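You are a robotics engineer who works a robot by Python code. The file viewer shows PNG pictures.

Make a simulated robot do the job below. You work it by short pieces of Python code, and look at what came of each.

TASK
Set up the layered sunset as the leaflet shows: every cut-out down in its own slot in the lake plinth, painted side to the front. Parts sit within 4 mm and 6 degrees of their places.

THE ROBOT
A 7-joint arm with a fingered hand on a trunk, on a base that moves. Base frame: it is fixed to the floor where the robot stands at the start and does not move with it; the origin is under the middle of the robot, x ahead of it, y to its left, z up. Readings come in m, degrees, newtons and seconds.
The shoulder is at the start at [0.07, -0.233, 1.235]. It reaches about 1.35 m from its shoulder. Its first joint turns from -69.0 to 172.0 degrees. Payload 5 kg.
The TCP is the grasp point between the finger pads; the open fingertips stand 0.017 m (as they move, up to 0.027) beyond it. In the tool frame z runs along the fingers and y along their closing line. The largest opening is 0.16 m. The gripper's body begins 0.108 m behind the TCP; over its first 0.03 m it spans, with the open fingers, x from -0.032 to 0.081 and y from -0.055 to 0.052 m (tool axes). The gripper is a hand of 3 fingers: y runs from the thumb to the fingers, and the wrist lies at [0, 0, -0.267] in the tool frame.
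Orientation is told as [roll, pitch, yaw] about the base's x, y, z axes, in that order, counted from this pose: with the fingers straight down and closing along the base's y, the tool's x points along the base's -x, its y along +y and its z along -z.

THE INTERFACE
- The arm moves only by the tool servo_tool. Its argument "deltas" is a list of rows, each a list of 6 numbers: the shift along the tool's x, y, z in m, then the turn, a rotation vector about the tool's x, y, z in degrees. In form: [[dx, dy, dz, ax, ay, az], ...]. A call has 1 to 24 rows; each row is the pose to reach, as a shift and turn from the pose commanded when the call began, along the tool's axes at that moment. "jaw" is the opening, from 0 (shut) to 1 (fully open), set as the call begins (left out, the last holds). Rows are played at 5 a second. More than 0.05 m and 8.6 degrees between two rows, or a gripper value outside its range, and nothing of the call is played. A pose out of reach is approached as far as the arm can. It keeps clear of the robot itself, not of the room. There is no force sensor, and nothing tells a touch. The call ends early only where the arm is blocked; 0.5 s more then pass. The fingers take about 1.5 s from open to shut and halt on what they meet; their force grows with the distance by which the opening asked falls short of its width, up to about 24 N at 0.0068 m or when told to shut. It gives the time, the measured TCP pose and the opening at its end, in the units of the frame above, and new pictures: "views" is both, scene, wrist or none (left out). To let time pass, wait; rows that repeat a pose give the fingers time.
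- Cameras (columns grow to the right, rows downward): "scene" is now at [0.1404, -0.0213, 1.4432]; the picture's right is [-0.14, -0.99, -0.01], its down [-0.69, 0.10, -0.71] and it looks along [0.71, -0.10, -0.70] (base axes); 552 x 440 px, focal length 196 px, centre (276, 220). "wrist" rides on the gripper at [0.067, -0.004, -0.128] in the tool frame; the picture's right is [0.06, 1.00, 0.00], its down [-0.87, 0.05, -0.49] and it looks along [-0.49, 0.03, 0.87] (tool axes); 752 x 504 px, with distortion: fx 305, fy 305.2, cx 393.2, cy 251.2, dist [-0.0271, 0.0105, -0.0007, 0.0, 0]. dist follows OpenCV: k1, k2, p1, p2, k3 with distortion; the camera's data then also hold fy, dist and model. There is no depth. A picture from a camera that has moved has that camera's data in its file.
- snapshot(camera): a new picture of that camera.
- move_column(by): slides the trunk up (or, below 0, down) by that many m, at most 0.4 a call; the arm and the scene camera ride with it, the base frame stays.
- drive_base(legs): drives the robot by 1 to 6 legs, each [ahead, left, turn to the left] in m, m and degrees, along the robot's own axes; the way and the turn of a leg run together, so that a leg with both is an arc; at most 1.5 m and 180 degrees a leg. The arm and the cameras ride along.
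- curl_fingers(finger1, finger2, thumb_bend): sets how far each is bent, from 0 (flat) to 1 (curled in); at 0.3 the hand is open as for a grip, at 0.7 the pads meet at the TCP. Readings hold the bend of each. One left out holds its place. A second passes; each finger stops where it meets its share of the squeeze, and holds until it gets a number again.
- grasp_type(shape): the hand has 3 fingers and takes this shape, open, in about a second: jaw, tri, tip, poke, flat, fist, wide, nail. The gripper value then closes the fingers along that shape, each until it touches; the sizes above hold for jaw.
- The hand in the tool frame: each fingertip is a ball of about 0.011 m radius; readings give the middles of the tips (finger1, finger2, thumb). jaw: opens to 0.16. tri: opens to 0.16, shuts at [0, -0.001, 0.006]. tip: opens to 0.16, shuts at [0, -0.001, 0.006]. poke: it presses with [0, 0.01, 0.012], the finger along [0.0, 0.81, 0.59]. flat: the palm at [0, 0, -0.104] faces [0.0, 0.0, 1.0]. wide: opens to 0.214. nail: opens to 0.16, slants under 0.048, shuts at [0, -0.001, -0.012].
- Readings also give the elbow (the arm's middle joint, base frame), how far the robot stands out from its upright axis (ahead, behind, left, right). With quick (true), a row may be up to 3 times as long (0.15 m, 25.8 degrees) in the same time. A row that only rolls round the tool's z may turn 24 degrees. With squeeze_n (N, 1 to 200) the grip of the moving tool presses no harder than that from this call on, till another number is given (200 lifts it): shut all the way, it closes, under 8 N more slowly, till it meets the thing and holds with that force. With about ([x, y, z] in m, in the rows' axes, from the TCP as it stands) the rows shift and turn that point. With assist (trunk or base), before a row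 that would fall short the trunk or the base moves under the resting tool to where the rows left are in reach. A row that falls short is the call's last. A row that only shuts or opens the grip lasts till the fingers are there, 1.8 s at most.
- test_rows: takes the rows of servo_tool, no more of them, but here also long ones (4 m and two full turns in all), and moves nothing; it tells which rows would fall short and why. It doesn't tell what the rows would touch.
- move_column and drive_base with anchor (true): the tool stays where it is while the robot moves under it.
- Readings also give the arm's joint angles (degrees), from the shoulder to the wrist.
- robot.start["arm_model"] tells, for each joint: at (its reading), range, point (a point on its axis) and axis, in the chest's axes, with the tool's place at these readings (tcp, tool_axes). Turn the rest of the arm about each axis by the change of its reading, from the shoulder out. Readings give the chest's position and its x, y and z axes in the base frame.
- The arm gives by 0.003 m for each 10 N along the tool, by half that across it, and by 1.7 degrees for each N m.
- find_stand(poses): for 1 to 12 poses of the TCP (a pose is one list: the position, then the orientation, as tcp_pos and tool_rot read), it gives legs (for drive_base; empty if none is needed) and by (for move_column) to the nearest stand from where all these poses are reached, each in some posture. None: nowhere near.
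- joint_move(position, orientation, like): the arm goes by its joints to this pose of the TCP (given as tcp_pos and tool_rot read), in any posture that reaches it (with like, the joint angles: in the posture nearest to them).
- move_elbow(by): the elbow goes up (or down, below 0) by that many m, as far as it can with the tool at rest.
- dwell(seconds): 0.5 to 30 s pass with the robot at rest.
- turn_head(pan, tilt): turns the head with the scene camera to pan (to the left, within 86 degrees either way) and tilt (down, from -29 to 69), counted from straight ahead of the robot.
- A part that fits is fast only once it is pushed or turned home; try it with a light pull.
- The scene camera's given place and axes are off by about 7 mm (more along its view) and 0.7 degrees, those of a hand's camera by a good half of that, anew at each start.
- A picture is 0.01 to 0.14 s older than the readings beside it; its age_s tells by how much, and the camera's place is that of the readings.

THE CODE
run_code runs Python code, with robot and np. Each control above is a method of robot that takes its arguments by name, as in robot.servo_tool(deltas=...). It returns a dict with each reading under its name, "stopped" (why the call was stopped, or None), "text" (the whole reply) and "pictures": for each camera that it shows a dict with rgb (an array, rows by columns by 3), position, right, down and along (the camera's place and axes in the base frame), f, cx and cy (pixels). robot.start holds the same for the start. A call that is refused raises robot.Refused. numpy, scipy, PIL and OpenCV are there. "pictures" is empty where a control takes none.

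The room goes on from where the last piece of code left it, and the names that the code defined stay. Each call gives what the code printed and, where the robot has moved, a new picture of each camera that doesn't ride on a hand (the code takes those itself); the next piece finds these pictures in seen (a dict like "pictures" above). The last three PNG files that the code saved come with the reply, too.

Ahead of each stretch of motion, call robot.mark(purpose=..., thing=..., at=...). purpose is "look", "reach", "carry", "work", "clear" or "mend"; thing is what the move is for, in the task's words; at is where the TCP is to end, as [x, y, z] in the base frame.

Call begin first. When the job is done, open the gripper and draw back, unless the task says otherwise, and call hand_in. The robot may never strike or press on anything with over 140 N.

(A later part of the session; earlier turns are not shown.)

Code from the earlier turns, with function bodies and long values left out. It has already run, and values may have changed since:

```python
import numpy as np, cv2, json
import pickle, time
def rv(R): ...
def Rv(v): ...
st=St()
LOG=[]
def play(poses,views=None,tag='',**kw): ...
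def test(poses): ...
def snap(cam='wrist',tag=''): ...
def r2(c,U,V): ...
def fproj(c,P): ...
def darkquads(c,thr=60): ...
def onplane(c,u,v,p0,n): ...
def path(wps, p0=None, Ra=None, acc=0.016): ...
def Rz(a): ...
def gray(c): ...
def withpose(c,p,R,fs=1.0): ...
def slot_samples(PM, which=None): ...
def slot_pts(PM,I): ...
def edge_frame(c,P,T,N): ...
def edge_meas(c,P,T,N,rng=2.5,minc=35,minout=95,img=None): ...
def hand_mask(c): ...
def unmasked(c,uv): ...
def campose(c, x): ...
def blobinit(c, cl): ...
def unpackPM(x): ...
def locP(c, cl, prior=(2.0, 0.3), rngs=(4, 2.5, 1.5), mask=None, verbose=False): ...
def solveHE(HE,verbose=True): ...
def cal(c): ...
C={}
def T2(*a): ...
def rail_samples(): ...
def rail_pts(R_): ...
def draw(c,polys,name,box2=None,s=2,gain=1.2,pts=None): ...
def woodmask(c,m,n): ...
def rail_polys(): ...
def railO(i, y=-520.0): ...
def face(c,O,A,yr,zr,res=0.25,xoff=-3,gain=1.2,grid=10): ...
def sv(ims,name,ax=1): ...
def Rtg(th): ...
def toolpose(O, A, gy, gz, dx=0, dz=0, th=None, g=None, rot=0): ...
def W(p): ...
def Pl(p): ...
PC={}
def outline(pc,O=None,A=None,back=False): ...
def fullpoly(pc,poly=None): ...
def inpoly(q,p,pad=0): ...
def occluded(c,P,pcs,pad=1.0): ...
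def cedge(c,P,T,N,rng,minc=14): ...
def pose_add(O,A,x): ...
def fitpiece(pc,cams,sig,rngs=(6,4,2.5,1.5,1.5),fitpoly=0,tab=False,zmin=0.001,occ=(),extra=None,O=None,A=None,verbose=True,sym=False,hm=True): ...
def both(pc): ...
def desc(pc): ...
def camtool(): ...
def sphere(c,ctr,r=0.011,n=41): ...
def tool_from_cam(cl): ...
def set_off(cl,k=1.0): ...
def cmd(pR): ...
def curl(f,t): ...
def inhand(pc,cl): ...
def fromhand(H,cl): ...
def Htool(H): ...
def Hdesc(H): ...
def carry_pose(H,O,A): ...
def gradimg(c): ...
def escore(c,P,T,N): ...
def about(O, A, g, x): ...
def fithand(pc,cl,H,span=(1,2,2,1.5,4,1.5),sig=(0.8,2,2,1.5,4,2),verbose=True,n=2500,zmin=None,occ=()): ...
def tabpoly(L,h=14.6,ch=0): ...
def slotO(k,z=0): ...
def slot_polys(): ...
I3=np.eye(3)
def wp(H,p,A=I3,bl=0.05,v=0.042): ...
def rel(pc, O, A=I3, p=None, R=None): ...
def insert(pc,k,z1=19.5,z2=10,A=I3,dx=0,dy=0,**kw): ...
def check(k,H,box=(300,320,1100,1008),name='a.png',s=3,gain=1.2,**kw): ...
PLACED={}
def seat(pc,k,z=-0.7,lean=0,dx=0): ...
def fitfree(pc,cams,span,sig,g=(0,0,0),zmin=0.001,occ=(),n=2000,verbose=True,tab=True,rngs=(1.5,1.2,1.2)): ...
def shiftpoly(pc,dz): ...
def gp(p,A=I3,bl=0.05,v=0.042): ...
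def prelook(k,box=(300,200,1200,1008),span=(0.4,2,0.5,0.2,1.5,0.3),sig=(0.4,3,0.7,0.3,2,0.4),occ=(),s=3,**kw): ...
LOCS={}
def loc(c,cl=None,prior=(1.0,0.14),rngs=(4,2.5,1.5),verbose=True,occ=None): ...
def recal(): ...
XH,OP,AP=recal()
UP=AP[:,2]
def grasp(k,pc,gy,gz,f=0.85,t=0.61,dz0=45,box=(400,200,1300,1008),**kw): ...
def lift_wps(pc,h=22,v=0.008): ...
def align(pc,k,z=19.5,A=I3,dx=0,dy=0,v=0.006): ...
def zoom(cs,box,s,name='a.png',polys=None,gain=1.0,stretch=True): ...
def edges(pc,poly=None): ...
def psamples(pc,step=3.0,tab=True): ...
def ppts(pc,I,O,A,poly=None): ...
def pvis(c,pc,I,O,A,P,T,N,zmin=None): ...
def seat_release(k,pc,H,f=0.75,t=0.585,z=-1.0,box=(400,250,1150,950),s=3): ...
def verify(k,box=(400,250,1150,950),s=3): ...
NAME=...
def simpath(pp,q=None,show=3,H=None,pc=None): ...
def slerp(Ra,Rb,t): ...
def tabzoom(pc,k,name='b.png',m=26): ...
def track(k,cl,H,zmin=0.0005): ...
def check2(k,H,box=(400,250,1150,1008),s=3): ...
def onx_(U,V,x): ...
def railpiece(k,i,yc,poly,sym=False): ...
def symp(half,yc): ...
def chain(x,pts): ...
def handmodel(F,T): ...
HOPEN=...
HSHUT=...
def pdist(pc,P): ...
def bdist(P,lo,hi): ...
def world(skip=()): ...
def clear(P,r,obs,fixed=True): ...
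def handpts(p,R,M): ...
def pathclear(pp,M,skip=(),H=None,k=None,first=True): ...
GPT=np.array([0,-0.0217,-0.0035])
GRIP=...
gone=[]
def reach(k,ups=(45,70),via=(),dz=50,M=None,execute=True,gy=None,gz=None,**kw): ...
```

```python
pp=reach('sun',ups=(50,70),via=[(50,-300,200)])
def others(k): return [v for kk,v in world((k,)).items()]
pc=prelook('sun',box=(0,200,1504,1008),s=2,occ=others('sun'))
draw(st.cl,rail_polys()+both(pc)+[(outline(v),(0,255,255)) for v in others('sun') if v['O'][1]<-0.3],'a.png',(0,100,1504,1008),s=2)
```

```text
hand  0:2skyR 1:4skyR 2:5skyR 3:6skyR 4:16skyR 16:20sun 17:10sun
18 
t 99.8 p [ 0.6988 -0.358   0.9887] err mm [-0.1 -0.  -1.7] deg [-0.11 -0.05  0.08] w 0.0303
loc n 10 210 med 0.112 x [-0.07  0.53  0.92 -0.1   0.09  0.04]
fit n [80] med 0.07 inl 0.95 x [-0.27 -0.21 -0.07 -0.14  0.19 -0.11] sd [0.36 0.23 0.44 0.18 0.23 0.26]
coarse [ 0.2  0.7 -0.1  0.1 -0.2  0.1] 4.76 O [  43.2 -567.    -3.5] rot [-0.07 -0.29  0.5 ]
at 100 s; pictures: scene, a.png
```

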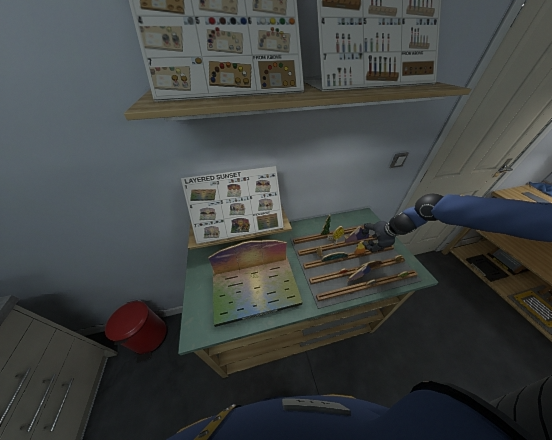

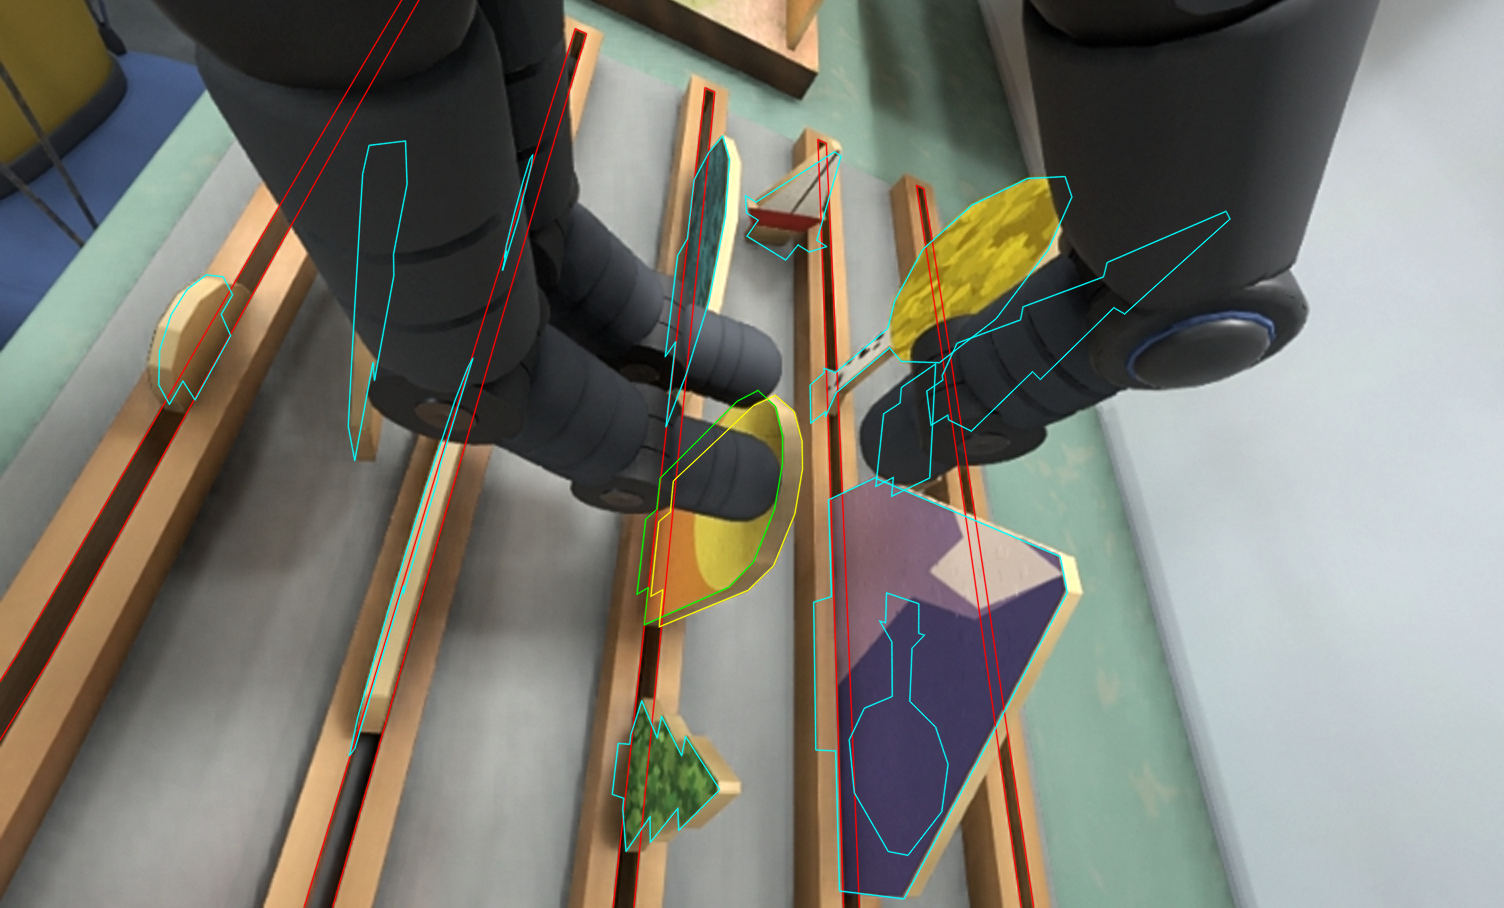

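```python
def grasp(k,pc,gy=None,gz=None,f=0.85,t=0.62,dz0=42,box=(400,200,1300,1008),dx=0,squeeze=None,**kw):
    gy=GRIP[k][0] if gy is None else gy;gz=GRIP[k][1] if gz is None else gz
    set_off(st.cl,0.8)
    a=cmd(toolpose(pc['O'],pc['A'],gy,gz,dz=dz0,dx=dx,**kw));b=cmd(toolpose(pc['O'],pc['A'],gy,gz,dx=dx,**kw))
    play(path([(a[0],a[1],0.004,0.01),(b[0],b[1],0,0.012)]),**({} if squeeze is None else dict(squeeze_n=squeeze)))
    curl(f,t)
    c=snap();cl=loc(c,occ=others(k)+[pc]);st.cl=cl
    q=fitfree(dict(pc,O=pc['O']+[0,0,0.002]),[cl],(0.8,2,2.5,0.6,2,0.6),(1,2,3,1,3,1),occ=others(k))
    H=inhand(q,cl);print(Hdesc(H));draw(cl,both(q),'a.png',box,s=3);return q,H
def carry(k,pc,H,via,dx=-3,dy=0,zh=24,zpre=60,execute=True,lift=22,A=I3):
    s=slotO(k)*1000
    w=lift_wps(pc,lift)+[wp(H,v[:3],slerp(pc['A'],A,v[3] if len(v)>3 else 1),bl=0.06) for v in via]+[wp(H,s+[dx-8,dy*1.5,zpre],A,bl=0.025,v=0.035),wp(H,s+[dx,dy,zh],A,v=0.015)]
    pp=path(w);pathclear(pp,HSHUT,H=H,k=k);print(len(pp))
    if execute:
        robot.mark(purpose='carry',thing=NAME[k],at=[float(x) for x in carry_pose(H,slotO(k),I3)[0]]);play(pp)
    else: print(test(pp[::-2][::-1])[:150])
    return pp
pc,H=grasp('sun',pc)
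pp=carry('sun',pc,H,[(41,-567,95),(25,-300,100)],execute=False)
```

```text
offset mm [ 0.7 -0.2  1.8] deg [-0.01  0.1  -0.03]
t 101.2 p [ 0.7003 -0.3583  0.9398] err mm [ 0.6 -0.6 -2.2] deg [ 0.01 -0.12  0.02] w 0.0303
bend [0.79, 0.79, 0.63] tips [[0.0153, -0.0069, -0.0076], [-0.0149, -0.0072, -0.0079], [0.0007, -0.0296, 0.0065]] w 0.0142 
loc n 0 153 med 0.107 x [-1.09  0.85  0.59 -0.06  0.08 -0.06]
fit n [86] med 0.1 inl 0.97 x [-0.11  0.15 -0.    0.14  0.05  0.  ] sd [0.54 0.36 0.31 0.24 0.3  0.24]
coarse [ 0.2 -0.2 -2.1 -0.  -0.7 -0. ] 4.47 O [  43.3 -567.1   -3.6] rot [ 0.05 -0.91  0.5 ]
grip point in piece [ 2.4  0.2 77.2] piece rot in hand [ 0.02 -0.84 -0.03]
hand  16:24skyR 17:21skyR 18:18skyM 19:14skyM 20:10skyM 21:8skyM
piece 0:-3rail3 1:-3rail3 2:-2rail3 3:9rail3 20:17plinth 21:4plinth
22
every row is in reach
fingertips at the last pose, as now bent (base frame): [[0.663, 0.187, 0.976], [0.659, 0.216, 0.977], [0.686, 0.204, 0.973]]
at 103 s; pictures: scene, a.png
```

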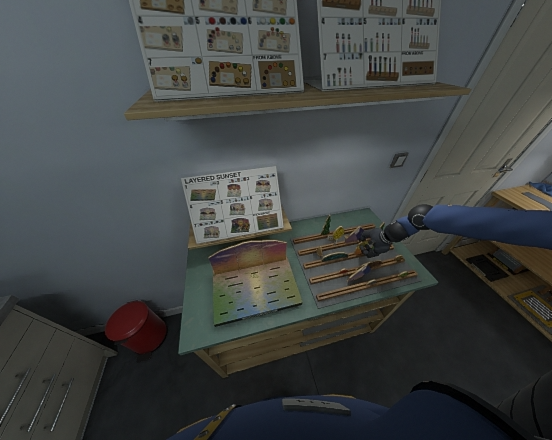

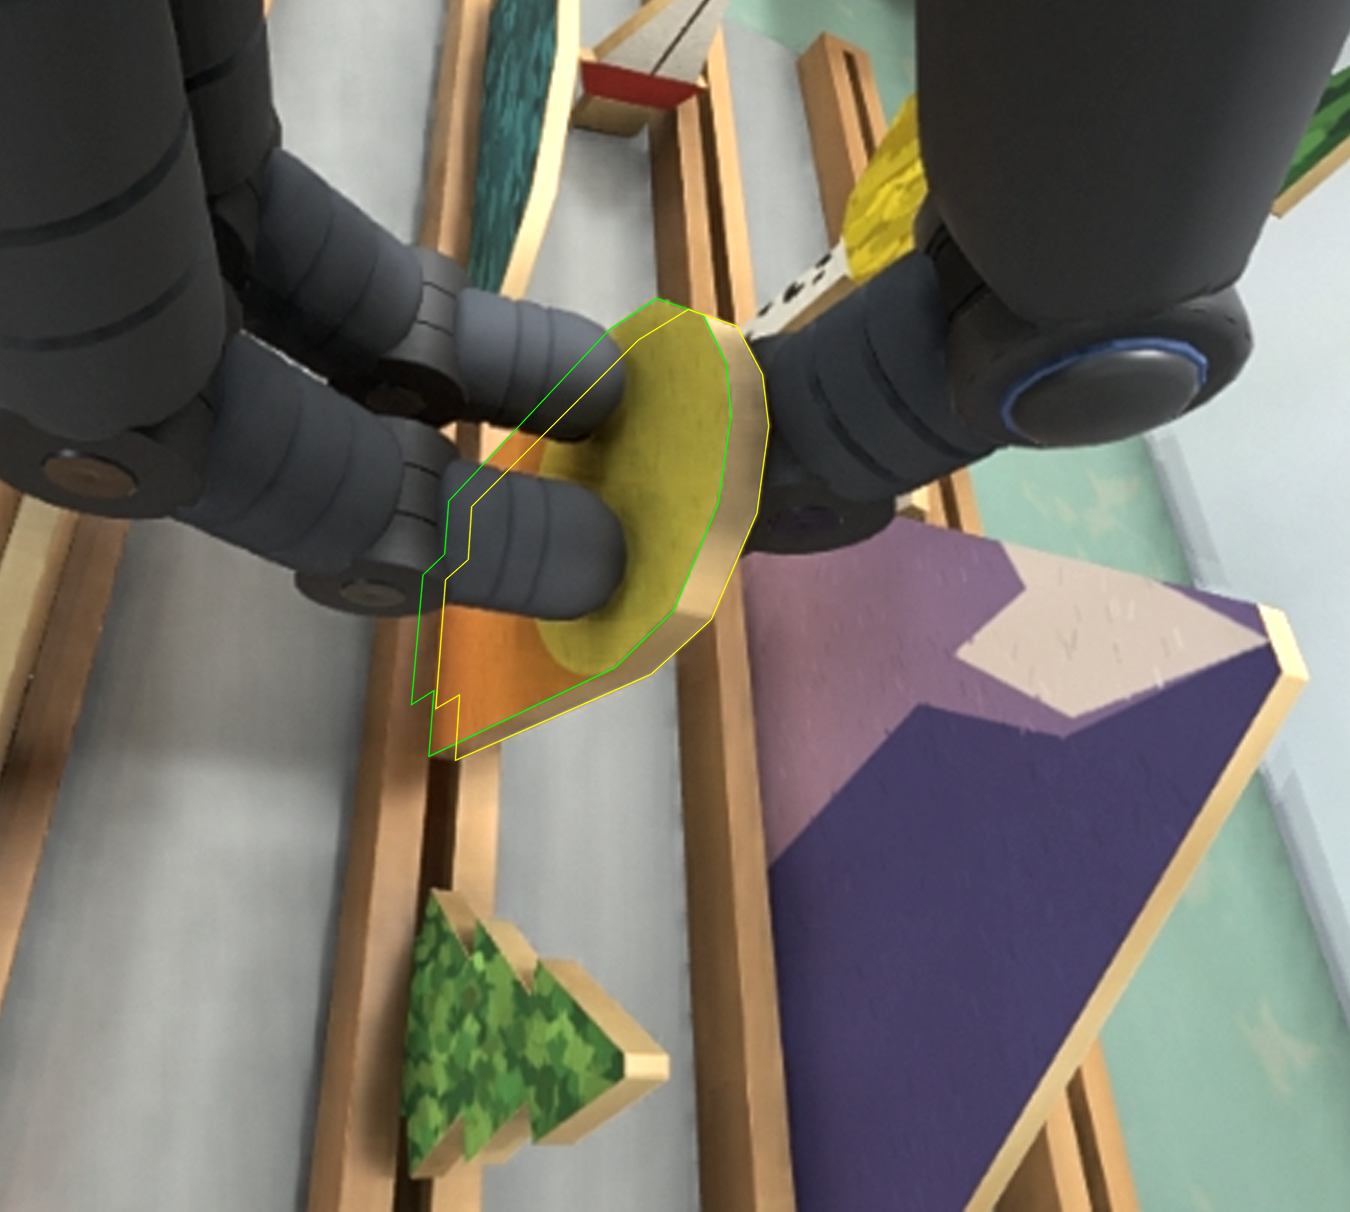

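```python
pp=carry('sun',pc,H,[(41,-567,95),(25,-300,100)])
pc,H=check('sun',H,span=(1.5,2,2,1.5,5,1.5),box=(300,250,1200,1008));tabzoom(pc,'sun');print(st.last['bend'],st.last['fingertips'])
```

```text
hand  16:24skyR 17:21skyR 18:18skyM 19:14skyM 20:10skyM 21:8skyM
piece 0:-3rail3 1:-3rail3 2:-2rail3 3:9rail3 20:17plinth 21:4plinth
22
t 107.9 p [0.6592 0.201  0.9674] err mm [ 1.4  0.4 -0.7] deg [0.01 0.35 0.06] w 0.0141
loc n 113 0 med 0.188 x [ 0.66 -0.97 -0.51 -0.05  0.08  0.05]
fit n [110] med 0.13 inl 0.88 x [-0.87 -0.63  1.53  0.17 -0.09 -0.3 ] sd [0.14 0.19 0.28 0.17 0.09 0.23]
coarse [-0.4  0.1 -1.2 -0.7 -3.8  0.1] 4.34 grip point in piece [ 3.9  0.9 76.6] piece rot in hand [-0.51 -4.7  -0.21] O [62.4 -8.9 23.7] rot [-0.37 -3.59 -0.24]
rel slot [ 2.4 -0.9 23.7]
[0.79, 0.79, 0.63] [[0.0153, -0.0069, -0.0076], [-0.0149, -0.0072, -0.0079], [0.0, -0.0275, 0.0065]]
at 108 s; pictures: scene, a.png, b.png
```

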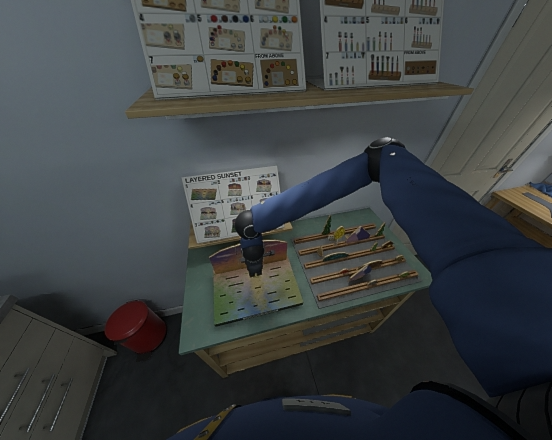

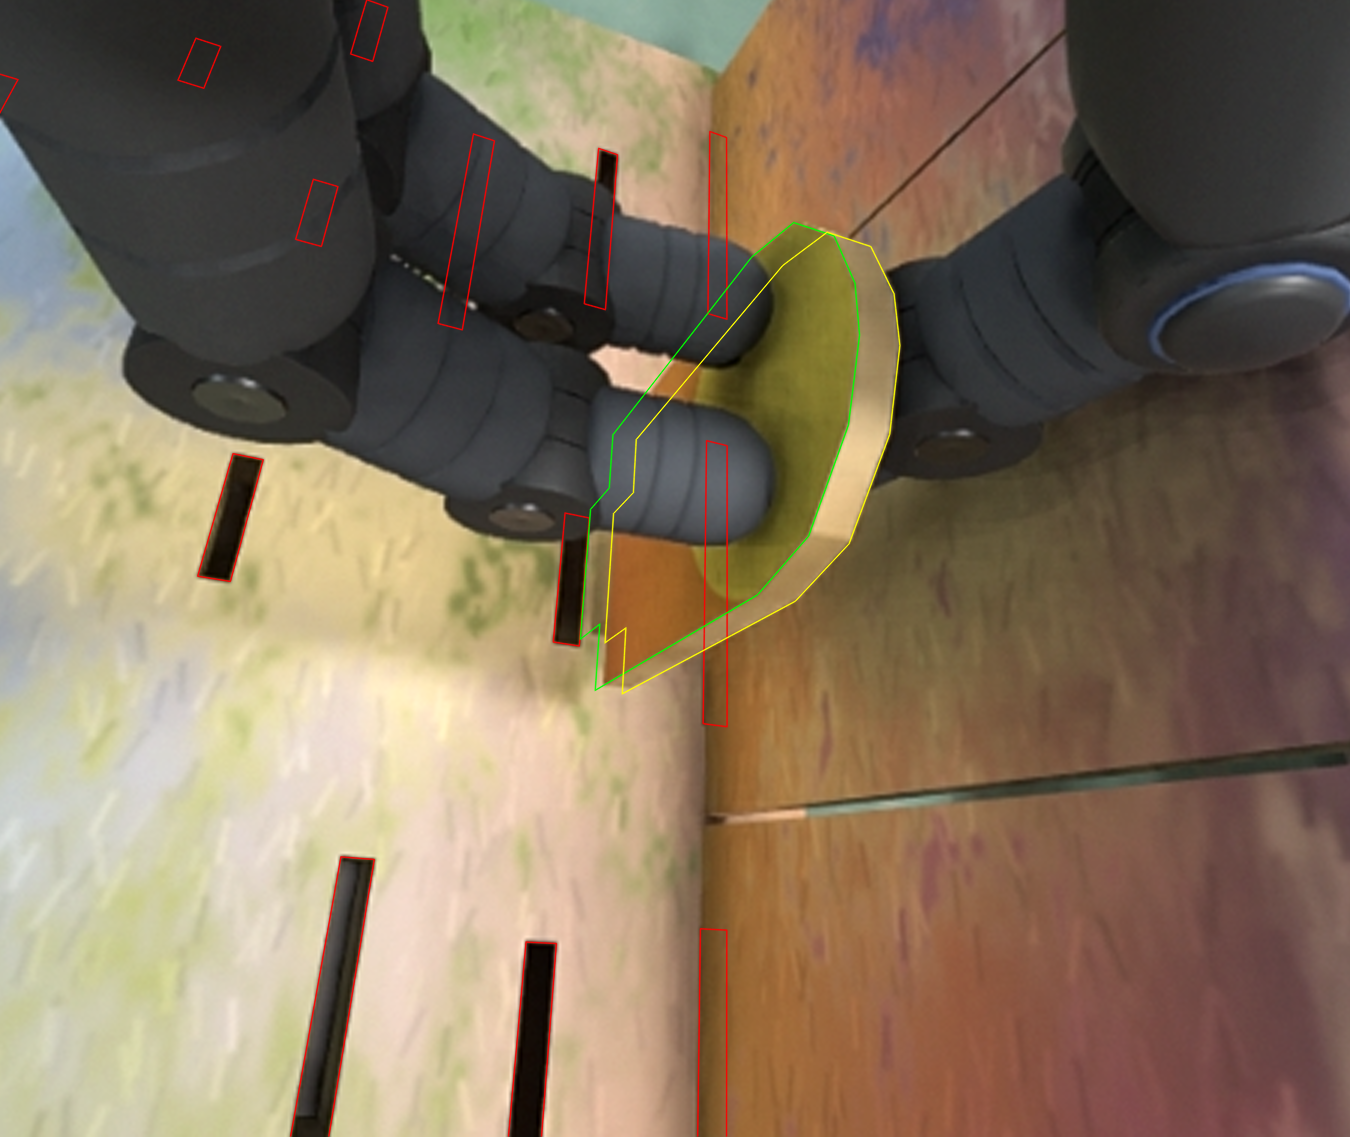

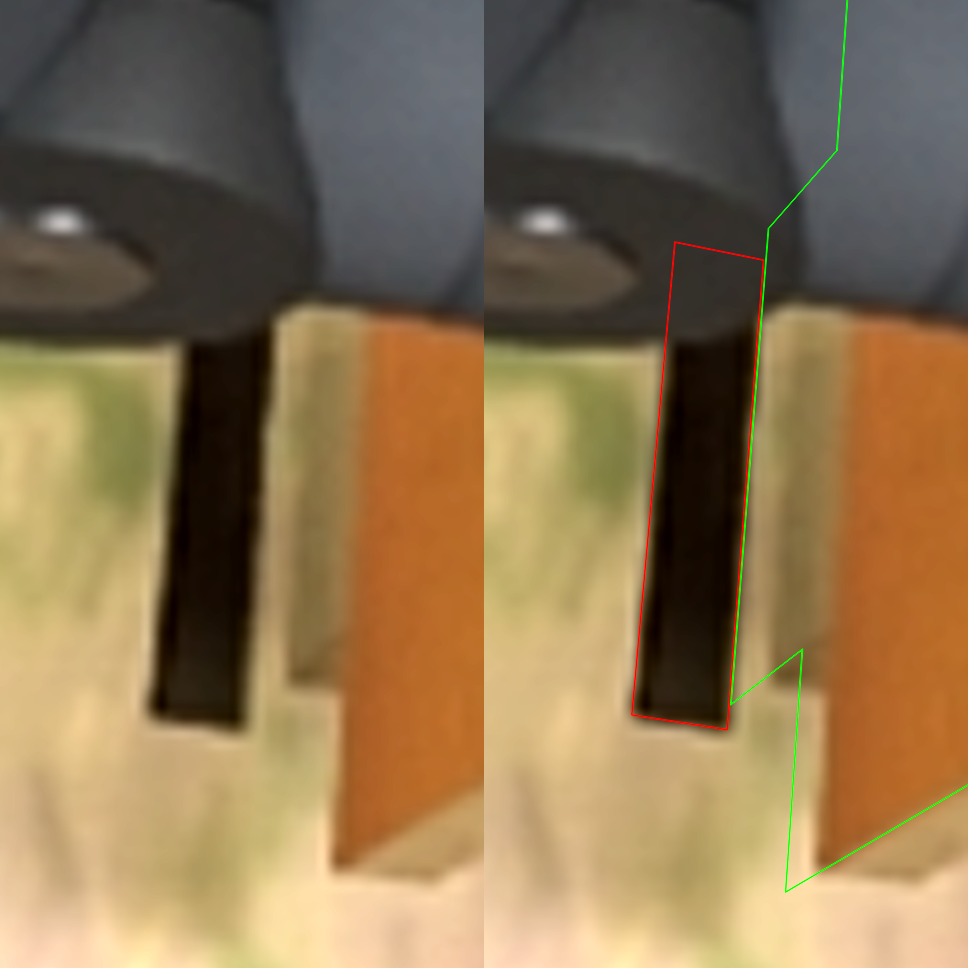

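```python
def coarse(pc,cams,O,A,g,span,sig,zmin=None,occ=(),tab=True,N0=120000):
    I=psamples(pc,step=2.0,tab=tab);P,T,N=ppts(pc,I,O,A);prof=[];Js=[];ws=[];s=np.arange(-30,30.01,0.25)
    nb=len(pc['poly']);span=np.array(span,float);sig=np.array(sig,float)
    for cl in cams:
        uv,n=edge_frame(cl,P,T,N);ok=pvis(cl,pc,I,O,A,P,T,N,zmin)&(uv[:,0]>3)&(uv[:,0]<748)&(uv[:,1]>3)&(uv[:,1]<500)&unmasked(cl,uv)&((P-cl['position'])@cl['along']>0.02)
        if occ: ok&=~occluded(cl,P,occ)
        if ok.sum()<2: continue
        gx,gy=gradimg(cl);q=(uv[ok,None,:]+s[None,:,None]*n[ok,None,:]).astype(np.float32)
        gg=cv2.remap(gx,q[...,0],q[...,1],cv2.INTER_LINEAR);g2=cv2.remap(gy,q[...,0],q[...,1],cv2.INTER_LINEAR)
        nn=n[ok][:,None,None,:];gn=np.linalg.norm(gg*nn[...,0]+g2*nn[...,1],axis=2);gt=np.linalg.norm(-gg*nn[...,1]+g2*nn[...,0],axis=2)
        v=np.sqrt(np.clip(gn-0.7*gt,0,30));hm=cv2.remap(cl['hm'].astype(np.float32),q[...,0],q[...,1],cv2.INTER_NEAREST)
        prof.append(np.where(hm>0,2.0,v))
        J=np.array([((fproj(cl,ppts(pc,I[ok],*about(O,A,g,np.eye(6)[k]*0.1))[0])-uv[ok])*n[ok]).sum(1)/0.1 for k in range(6)]).T;Js.append(J)
        w=np.minimum(np.linalg.norm(fproj(cl,P[ok]+T[ok]*0.001)-uv[ok],axis=1),1.2);w[I[ok,0]==nb+1]*=0.4;ws.append(w)
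    prof=np.concatenate(prof).astype(np.float32);J=np.concatenate(Js).astype(np.float32);w=np.concatenate(ws).astype(np.float32);w/=w.sum();off=np.arange(len(J))*len(s)
    def sc(X,pr):
        out=[]
        for a in range(0,len(X),20000):
            k=np.clip(np.rint((X[a:a+20000].astype(np.float32)@J.T+30)*4),0,len(s)-1).astype(np.int32);out.append(pr.ravel()[k+off]@w)
        return np.concatenate(out)-0.012*((X/sig)**2).sum(1)
    rs=np.random.RandomState(0);pb=cv2.GaussianBlur(prof,(13,1),2.0)
    X=np.r_[np.zeros((1,6)),rs.randn(N0,6)*span*0.8];S=sc(X,pb)
    X=X[np.argsort(-S)[:300]];S=sc(X,prof)
    Cv=np.linalg.cholesky(np.linalg.inv((J.T*w)@J+np.diag(1/span**2)*0.5))
    for st_ in (0.5,0.5,0.4,0.3,0.3,0.2,0.15,0.1):
        Xn=X[:,None]+rs.randn(len(X),30,6)@Cv.T*st_*0.6;Sn=sc(Xn.reshape(-1,6),prof).reshape(len(X),30);k=Sn.argmax(1);b=Sn.max(1)>S
        X[b]=Xn[np.arange(len(X)),k][b];S[b]=Sn.max(1)[b]
    k=S.argmax();far=np.sqrt(((X-X[k])@J.T)**2@w)>1.0
    return X[k],S[k],(S[far].max() if far.any() else 0)
def fitany(pc,cams,O,A,g,span,sig,zmin,occ,tab,verbose,rngs=(1.2,1.2,1.0)):
    sig=np.array(sig,float);xb,s1,s2=coarse(pc,cams,O,A,g,span,sig,zmin,occ,tab);O1,A1=about(O,A,g,xb)
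    x2=coarse(pc,cams,O1,A1,g,np.array(span)*0.15,sig,zmin,occ,tab,N0=5000)[0];O1,A1=about(O1,A1,g,x2)
    def extra(Ox,Ax): return np.r_[A.T@(Ox+Ax@g/1000-O-A@g/1000)*1000,rv(A.T@Ax)]/sig
    out=fitpiece(pc,cams,[50]*6,O=O1,A=A1,tab=tab,zmin=zmin,rngs=rngs,extra=extra,verbose=verbose,occ=occ)
    if verbose: print('coarse',np.round(xb,1),'score %.2f next %.2f'%(s1,s2),desc(out))
    return out
def fitfree(pc,cams,span,sig,g=(0,0,0),zmin=0.001,occ=(),verbose=True,tab=True,rngs=(1.2,1.2,1.0)):
    return fitany(pc,cams,pc['O'],pc['A'],np.array(g,float),span,sig,zmin,occ,tab,verbose,rngs)
def fithand(pc,cl,H,span=(1,2,2,1.5,4,1.5),sig=(1.0,2,2,1.5,5,2),verbose=True,zmin=None,occ=()):
    O,A=fromhand(H,cl);Ot,At=Htool(H);g=At.T@(GPT-Ot)*1000;g[0]=0
    out=fitany(pc,[cl],O,A,g,span,sig,zmin,occ,True,verbose);Hn=inhand(out,cl)
    if verbose: print(Hdesc(Hn))
    return out,Hn
t0=time.time()
pc,H=fithand(PC['sun'],st.cl,H,span=(1.5,2,2,1.5,4,1.5));tabzoom(pc,'sun');print(time.time()-t0,(pc['O']-slotO('sun'))*1000)
```

```text
fit n [93] med 0.14 inl 0.82 x [ 0.38  0.22  0.25  0.04 -0.47  0.58] sd [0.2  0.22 0.4  0.22 0.13 0.4 ]
coarse [-1.4 -0.9  0.3 -1.3  2.5  0.3] score 3.80 next 3.79 O [ 57.8 -11.5  24.1] rot [-1.73 -1.43  0.74]
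grip point in piece [ 5.6  1.6 76.2] piece rot in hand [-1.87 -2.55  0.74]
3.7343482971191406 [-2.2078 -3.4896 24.1018]
at 108 s; pictures: b.png
```

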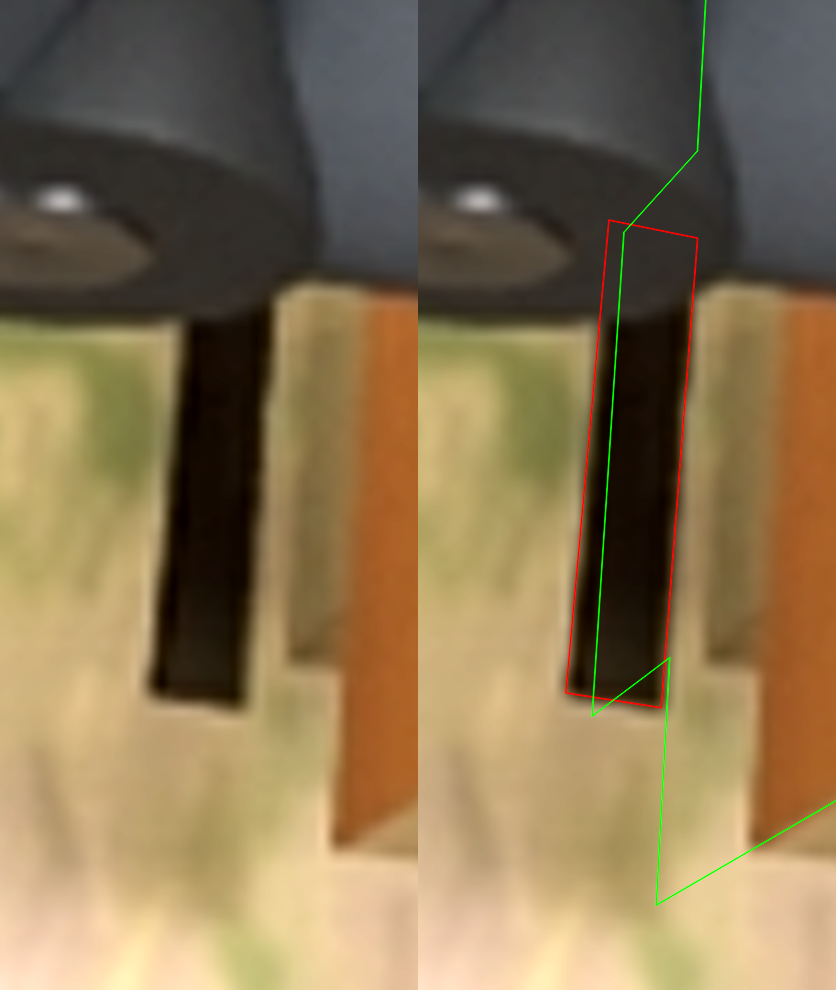

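```python
from scipy.spatial import cKDTree
TEX={}
def chroma(a): a=a.astype(np.float32)+6;return a/a.sum(-1,keepdims=True)
def maketex(k,views):
    pts=[];cols=[];pa=np.array(PC[k]['poly'],float)
    Y,Z=np.meshgrid(np.arange(pa[:,0].min(),pa[:,0].max(),1.5),np.arange(5,pa[:,1].max(),1.5));q=np.c_[Y.ravel(),Z.ravel()]
    a=pa[None];d=np.roll(pa,-1,0)[None]-a;t=np.clip(((q[:,None]-a)*d).sum(2)/((d*d).sum(2)+1e-12),0,1);dd=np.linalg.norm(q[:,None]-a-d*t[...,None],axis=2).min(1)
    q=q[inpoly(pa,q)&(dd>2.5)]
    for cl,pc in views:
        if (cl['position']-pc['O'])@pc['A'][:,0]>-0.01: continue
        P=np.c_[np.full(len(q),-3),q]/1000@pc['A'].T+pc['O'];uv=fproj(cl,P);ok=unmasked(cl,uv)&(uv[:,0]>2)&(uv[:,0]<749)&(uv[:,1]>2)&(uv[:,1]<501)&~occluded(cl,P,others(k))
        u=np.round(uv[ok]).astype(int);pts.append(q[ok]);cols.append(cv2.blur(cl['rgb'],(2,2))[u[:,1],u[:,0]])
    TEX[k]=(cKDTree(np.concatenate(pts)),chroma(np.concatenate(cols)))
    PC[k]['k']=k
def coarse(pc,cams,O,A,g,span,sig,zmin=None,occ=(),tab=True,N0=120000):
    I=psamples(pc,step=2.0,tab=tab);P,T,N=ppts(pc,I,O,A);prof=[];Js=[];ws=[];s=np.arange(-30,30.01,0.25)
    nb=len(pc['poly']);span=np.array(span,float);sig=np.array(sig,float);Pp=ppts(pc,I,np.zeros(3),I3)[0][:,1:]*1000
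    for cl in cams:
        uv,n=edge_frame(cl,P,T,N);ok=pvis(cl,pc,I,O,A,P,T,N,zmin)&(uv[:,0]>3)&(uv[:,0]<748)&(uv[:,1]>3)&(uv[:,1]<500)&unmasked(cl,uv)&((P-cl['position'])@cl['along']>0.02)
        if occ: ok&=~occluded(cl,P,occ)
        if ok.sum()<2: continue
        gx,gy=gradimg(cl);q=(uv[ok,None,:]+s[None,:,None]*n[ok,None,:]).astype(np.float32)
        gg=cv2.remap(gx,q[...,0],q[...,1],cv2.INTER_LINEAR);g2=cv2.remap(gy,q[...,0],q[...,1],cv2.INTER_LINEAR)
        nn=n[ok][:,None,None,:];gn=np.linalg.norm(gg*nn[...,0]+g2*nn[...,1],axis=2);gt=np.linalg.norm(-gg*nn[...,1]+g2*nn[...,0],axis=2)
        v=np.sqrt(np.clip(gn-0.7*gt,0,30));hm=cv2.remap(cl['hm'].astype(np.float32),q[...,0],q[...,1],cv2.INTER_NEAREST)
        Ik=I[ok];istab=(Ik[:,0]>=nb)&(Ik[:,0]<=nb+2)
        if pc.get('k') in TEX and (cl['position']-O)@A[:,0]<-0.01:
            tr,ch=TEX[pc['k']];ref=np.median(ch[tr.query(Pp[ok],8)[1]],1);col=cv2.remap(cv2.blur(cl['rgb'],(2,2)),q[...,0],q[...,1],cv2.INTER_LINEAR)
            sim=np.exp(-0.5*((chroma(col)-ref[:,None])**2).sum(2)/0.07**2);sin=(np.roll(sim,7,1)+np.roll(sim,12,1))/2
            body=(Ik[:,2]<0)&~istab;v[body]=v[body]*(0.25+0.75*sin[body])+1.0*(sin[body]-np.roll(sim,-8,1)[body])
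            br=np.roll(col.max(2),6,1);v[istab]*=np.clip((br[istab]-25)/35,0,1)
        prof.append(np.where(hm>0,2.0,v))
        J=np.array([((fproj(cl,ppts(pc,Ik,*about(O,A,g,np.eye(6)[k]*0.1))[0])-uv[ok])*n[ok]).sum(1)/0.1 for k in range(6)]).T;Js.append(J)
        w=np.minimum(np.linalg.norm(fproj(cl,P[ok]+T[ok]*0.001)-uv[ok],axis=1),1.2);w[Ik[:,0]==nb+1]*=0.4;ws.append(w)
    prof=np.concatenate(prof).astype(np.float32);J=np.concatenate(Js).astype(np.float32);w=np.concatenate(ws).astype(np.float32);w/=w.sum();off=np.arange(len(J))*len(s)
    def sc(X,pr):
        out=[]
        for a in range(0,len(X),20000):
            k=np.clip(np.rint((X[a:a+20000].astype(np.float32)@J.T+30)*4),0,len(s)-1).astype(np.int32);out.append(pr.ravel()[k+off]@w)
        return np.concatenate(out)-0.02*((X/sig)**2).sum(1)
    rs=np.random.RandomState(0);pb=cv2.GaussianBlur(prof,(13,1),2.0)
    X=np.r_[np.zeros((1,6)),rs.randn(N0,6)*span*0.8];S=sc(X,pb)
    X=X[np.argsort(-S)[:300]];S=sc(X,prof)
    Cv=np.linalg.cholesky(np.linalg.inv((J.T*w)@J+np.diag(1/span**2)*0.5))
    for st_ in (0.8,0.6,0.5,0.4,0.3,0.3,0.2,0.15,0.1):
        Xn=X[:,None]+rs.randn(len(X),30,6)@Cv.T*st_*0.6;Sn=sc(Xn.reshape(-1,6),prof).reshape(len(X),30);k=Sn.argmax(1);b=Sn.max(1)>S
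        X[b]=Xn[np.arange(len(X)),k][b];S[b]=Sn.max(1)[b]
    k=S.argmax();far=np.sqrt(((X-X[k])@J.T)**2@w)>1.0
    return X[k],S[k],(S[far].max() if far.any() else 0)
maketex('sun',[(C['W2'],PC['sun']),(LOCS[LOG[-3]['id']],PC['sun'])])
cg=LOCS[LOG[-2]['id']];qg=fitfree(PC['sun'],[cg],(0.4,1,1,0.3,2,0.6),(0.5,1,1,0.3,3,1));Hg=inhand(qg,cg);print(Hdesc(Hg))
pc,H=fithand(PC['sun'],st.cl,Hg,span=(1.2,1.5,1.5,1.2,5,1.2));tabzoom(pc,'sun');print((pc['O']-slotO('sun'))*1000)
draw(st.cl,slot_polys()+both(pc),'a.png',(640,360,940,740),s=6)
```

```text
fit n [87] med 0.11 inl 0.95 x [ 0.15  0.03 -0.11 -0.1   0.07  0.09] sd [0.37 0.25 0.27 0.18 0.21 0.22]
coarse [-0.1  0.3 -0.2  0.1 -0.7 -0.1] score 4.37 next 0.00 O [  43.2 -567.2   -3.6] rot [ 0.01 -0.88  0.47]
grip point in piece [ 2.4  0.3 77.1] piece rot in hand [-0.01 -0.81 -0.06]
fit n [109] med 0.14 inl 0.94 x [-0.25 -0.13  0.75  0.17 -0.02 -0.01] sd [0.13 0.17 0.41 0.17 0.11 0.19]
coarse [-0.5  0.2 -0.8 -0.3 -4.9  0.1] score 4.04 next 0.00 O [64.2 -7.6 23.8] rot [ 0.36 -4.62 -0.13]
grip point in piece [ 3.4  0.6 76.6] piece rot in hand [ 0.22 -5.74 -0.1 ]
[ 4.2323  0.3782 23.7731]
at 108 s; pictures: b.png, a.png
```

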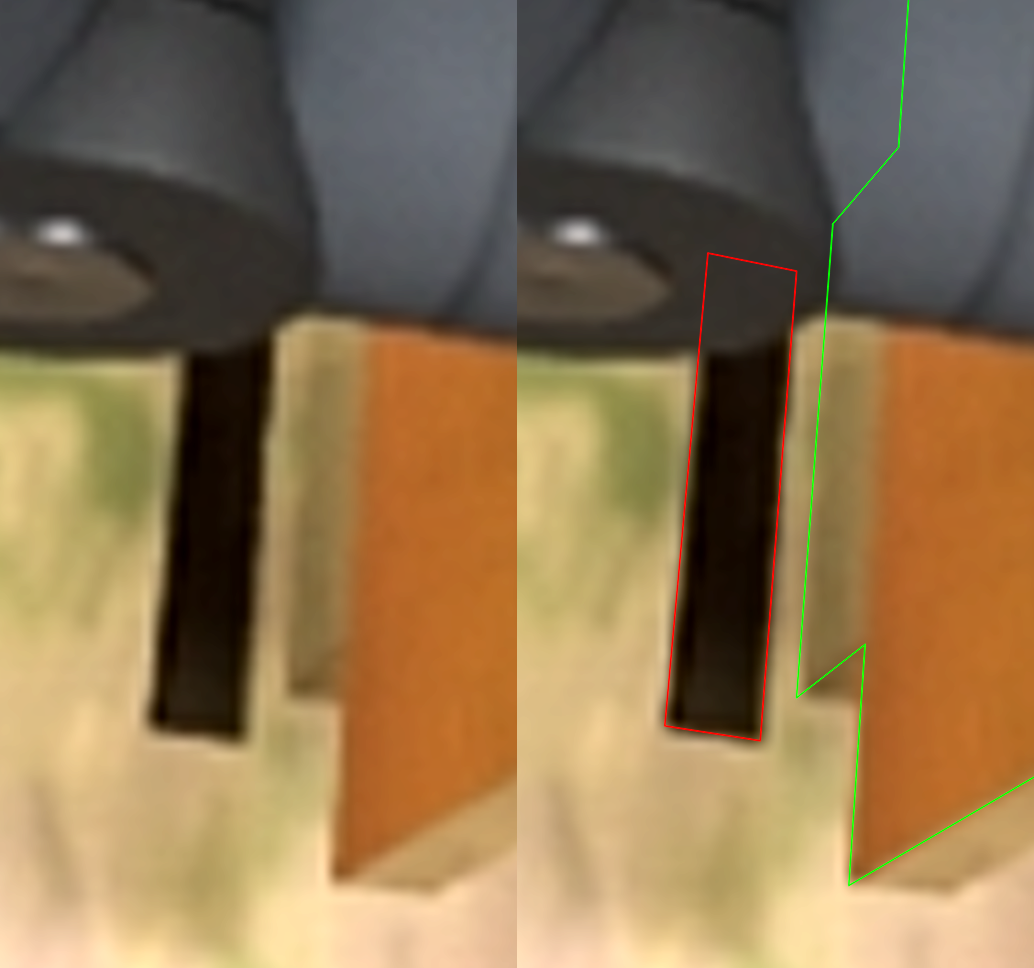

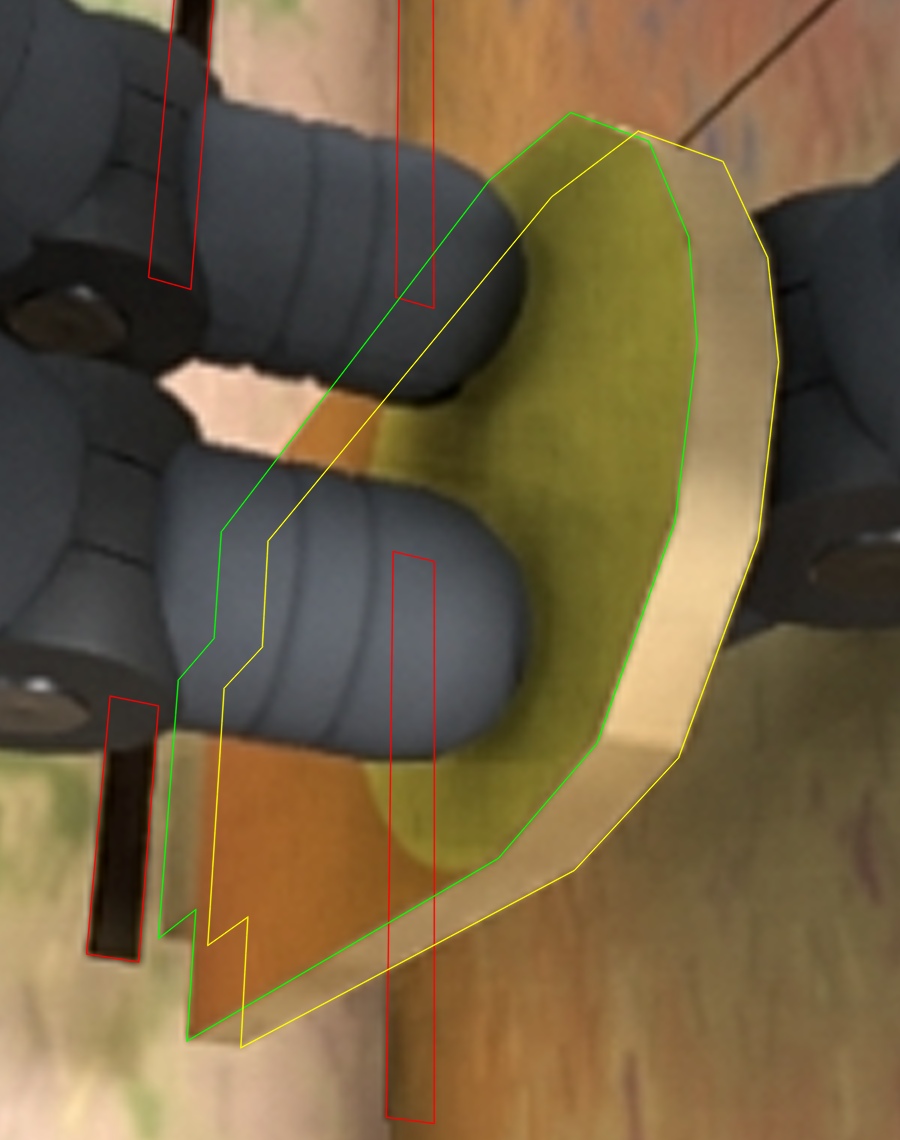

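```python
def tgt(k,z,lean,dx=0,dy=0):
    A=Rv([0,lean,0]);d=min(z,15.5)   # tab point that meets the slot mouth is centred
    return slotO(k,z)+np.array([dx+d*np.sin(np.radians(lean)),dy,0])/1000,A
def align(pc,k,z=19.5,lean=0,dx=0,dy=0,v=0.006):
    a=rel(pc,*tgt(k,z,lean,dx,dy));return play(path([(a[0],a[1],0,v)]))
def insert(pc,k,z1=18.3,z2=9,lean=0,dx=0,dy=0):
    a=rel(pc,*tgt(k,z1,lean,dx,dy));b=rel(pc,*tgt(k,z2,lean*0.85,dx,dy))
    return play(path([(a[0],a[1],0,0.003),(b[0],b[1],0,0.003)]))
def taberr(pc,k):
    e=[(pc['O']+pc['A']@np.array([0,s*pc['L']/2,-16])/1000-slotO(k)-[0,s*pc['L']/2000,0])*1000 for s in (1,-1)]
    print('tab corner errors',np.round(e[0],1),np.round(e[1],1));return np.array(e)
def check(k,H,box=(400,250,1150,950),s=3,span=(1.2,1.5,1.5,1.2,5,1.2),**kw):
    c=snap();cl=loc(c,occ=others(k)+[dict(PC[k],**dict(zip('OA',fromhand(H,cal(c)))))]);st.cl=cl
    pc,H=fithand(PC[k],cl,H,span=span,**kw);taberr(pc,k)
    draw(cl,slot_polys()+both(pc),'a.png',box,s=s);tabzoom(pc,k)
    return pc,H
SM=(0.4,0.6,0.6,0.4,0.7,0.4)
align(pc,'sun',lean=-2.5)
pc,H=check('sun',H,span=SM,box=(500,250,1400,950))
```

```text
t 108.8 p [0.6557 0.2006 0.9636] err mm [ 0.3  0.3 -1. ] deg [ 0.19  0.15 -0.27] w 0.0141
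loc n 112 0 med 0.165 x [-1.02 -0.93  0.56  0.   -0.01 -0.02]
fit n [112] med 0.11 inl 0.98 x [ 0.04  0.07 -0.02 -0.04  0.11  0.1 ] sd [0.12 0.15 0.4  0.16 0.1  0.18]
coarse [-0.2 -0.1 -0.   0.2 -0.2 -0. ] score 4.39 next 0.00 O [59.2 -8.8 18.7] rot [-0.03 -2.59 -0.05]
grip point in piece [ 3.4  0.5 76.8] piece rot in hand [ 0.23 -5.78 -0.03]
tab corner errors [-0.1 -0.8  2.7] [-0.1 -0.8  2.7]
at 109 s; pictures: scene, a.png, b.png
```

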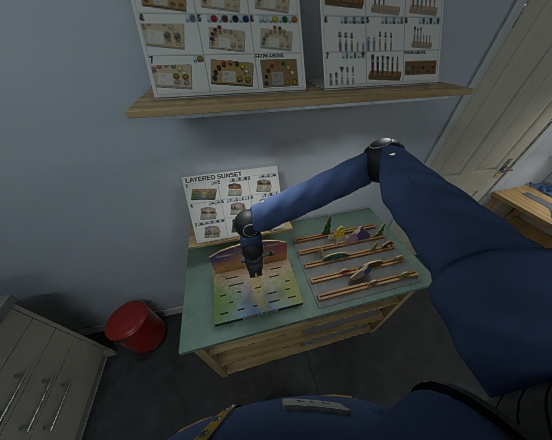

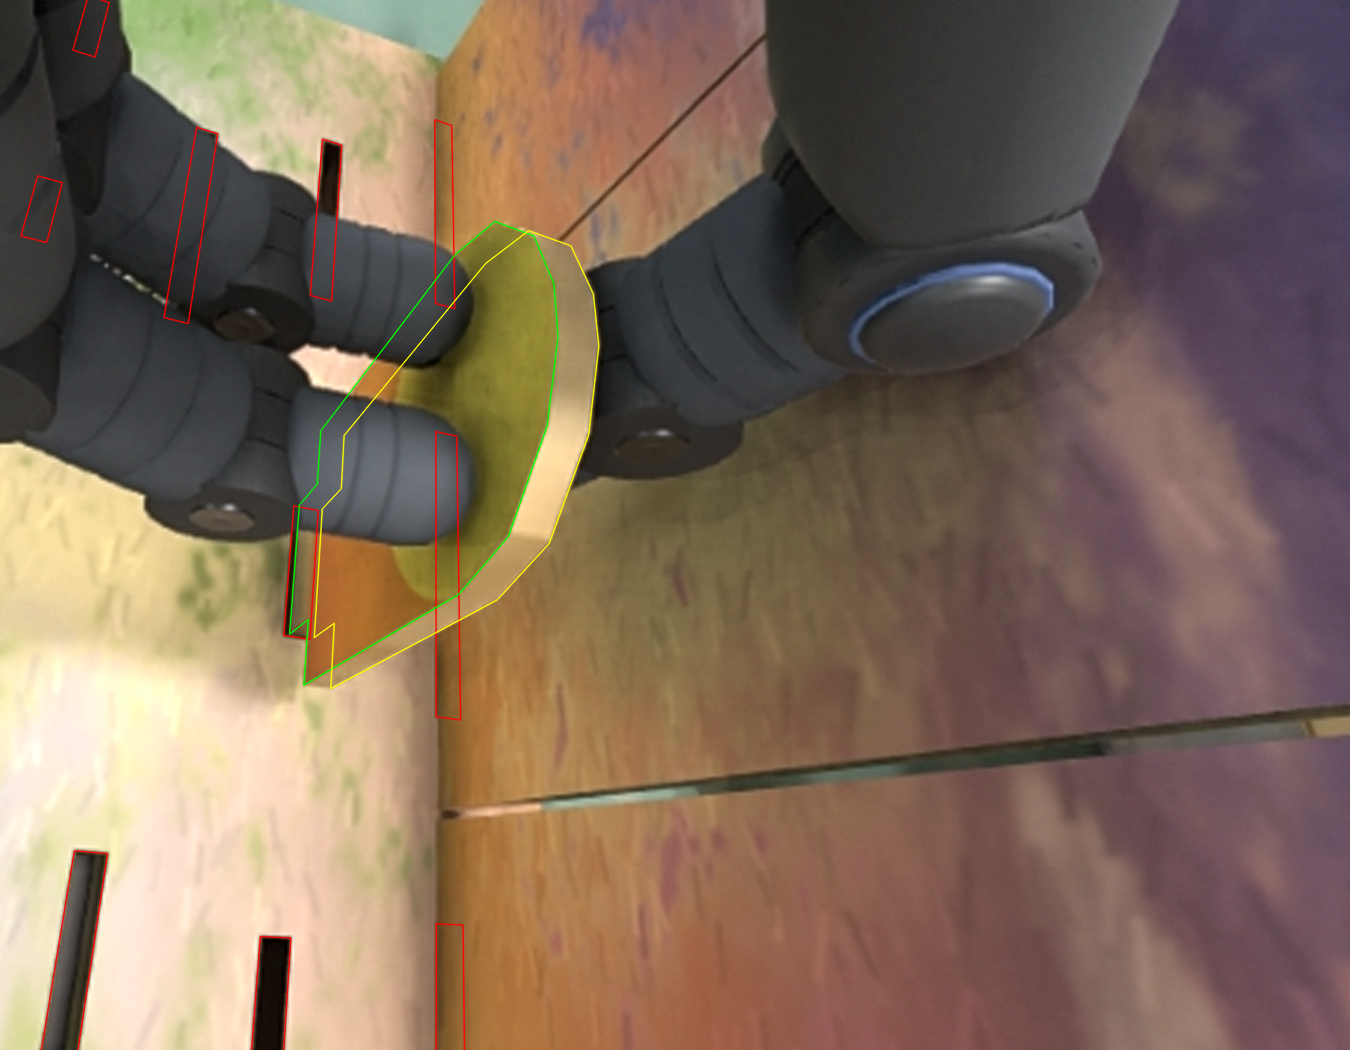

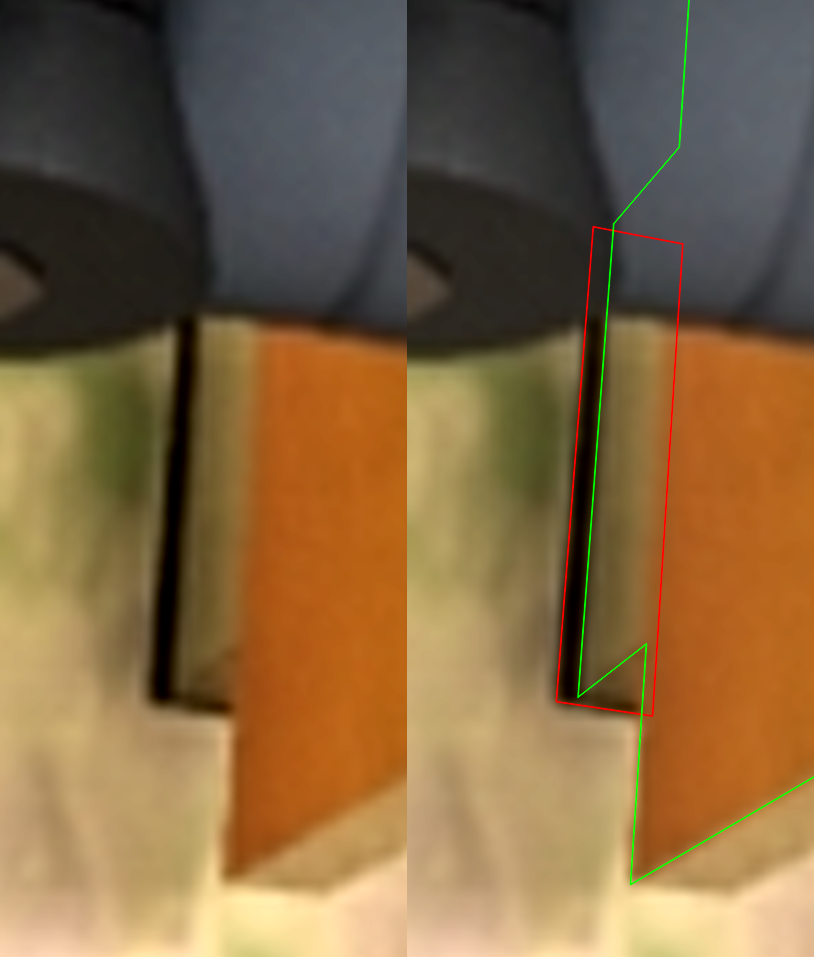

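```python
def finish(k,pc,H,lean=-2.0,f=0.75,t=0.62,z=-0.8,box=(500,250,1400,950),dx=0,dy=0):
    z0=(pc['O'][2])*1000;g0=Htool(H)
    insert(pc,k,z1=min(18.0,z0-0.3),z2=10,lean=lean*1.2,dx=dx,dy=dy)
    pc,H=check2(k,H,box)
    if pc['O'][2]>0.0128 or np.abs(pc['O']-slotO(k))[:2].max()>0.0016: print('NOT IN');tabzoom(pc,k);return pc,H
    robot.mark(purpose='work',thing=NAME[k],at=[float(x) for x in rel(pc,slotO(k,z))[0]])
    a=rel(pc,slotO(k,z)+[0.14*lean/1000,0,0],Rv([0,lean,0]));play(path([(a[0],a[1],0,0.003)]))
    robot.mark(purpose='clear',thing=NAME[k],at=[float(x) for x in st.p+[0,0,0.06]])
    curl(f,t)
    return verify(k,box,lean=lean/2),H
def verify(k,box=(400,250,1150,950),s=3,lean=0):
    q=dict(PC[k],O=slotO(k),A=Rv([0,lean,0]))
    c=snap();cl=loc(c,occ=others(k)+[q]);st.cl=cl
    q=fitfree(q,[cl],(0.4,0.5,1.5,0.3,1.5,0.4),(0.4,0.6,3,0.4,2,0.5),tab=False);print('rel slot',np.round((q['O']-slotO(k))*1000,1))
    draw(cl,slot_polys()+both(q)+[(outline(v),(0,255,255)) for kk,v in PLACED.items() if kk!=k],'a.png',box,s=s);PLACED[k]=dict(PC[k],O=slotO(k),A=I3);return q
pc,H=finish('sun',pc,H)
```

```text
t 109.9 p [0.6566 0.2005 0.9569] err mm [ 0.2 -0.7  0.8] deg [ 0.04  0.28 -0.23] w 0.0141
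loc n 109 0 med 0.177 x [-0.37 -0.93  0.33 -0.13 -0.01  0.06]
fit n [83] med 0.11 inl 1.0 x [ 0.02 -0.01 -0.12 -0.04  0.01 -0.  ] sd [0.36 0.27 0.33 0.18 0.2  0.18]
grip point in piece [ 3.3  0.5 76.9] piece rot in hand [ 0.19 -5.77 -0.04] rel slot [-0.5 -0.2 10. ] [-0.   -2.02 -0.03]
t 111.2 p [0.6569 0.2016 0.9459] err mm [0.3 0.2 0.6] deg [ 0.04  0.26 -0.26] w 0.0141
bend [0.75, 0.75, 0.62] tips [[0.0156, 0.0003, -0.0012], [-0.0147, 0.0002, -0.0013], [0.0008, -0.0284, 0.005]] w 0.0181 
loc n 96 0 med 0.156 x [-0.31 -0.45  1.56 -0.04  0.03  0.  ]
fit n [87] med 0.14 inl 0.95 x [-0.15  0.08  0.22  0.1   0.07  0.13] sd [0.29 0.24 0.4  0.19 0.2  0.18]
coarse [-0.1  0.4 -0.4  0.  -2.4  0. ] score 4.23 next 0.00 O [59.6 -7.5 -0. ] rot [ 0.25 -3.22  0.25]
rel slot [-0.4  0.5 -0. ]
at 112 s; pictures: scene, a.png
```

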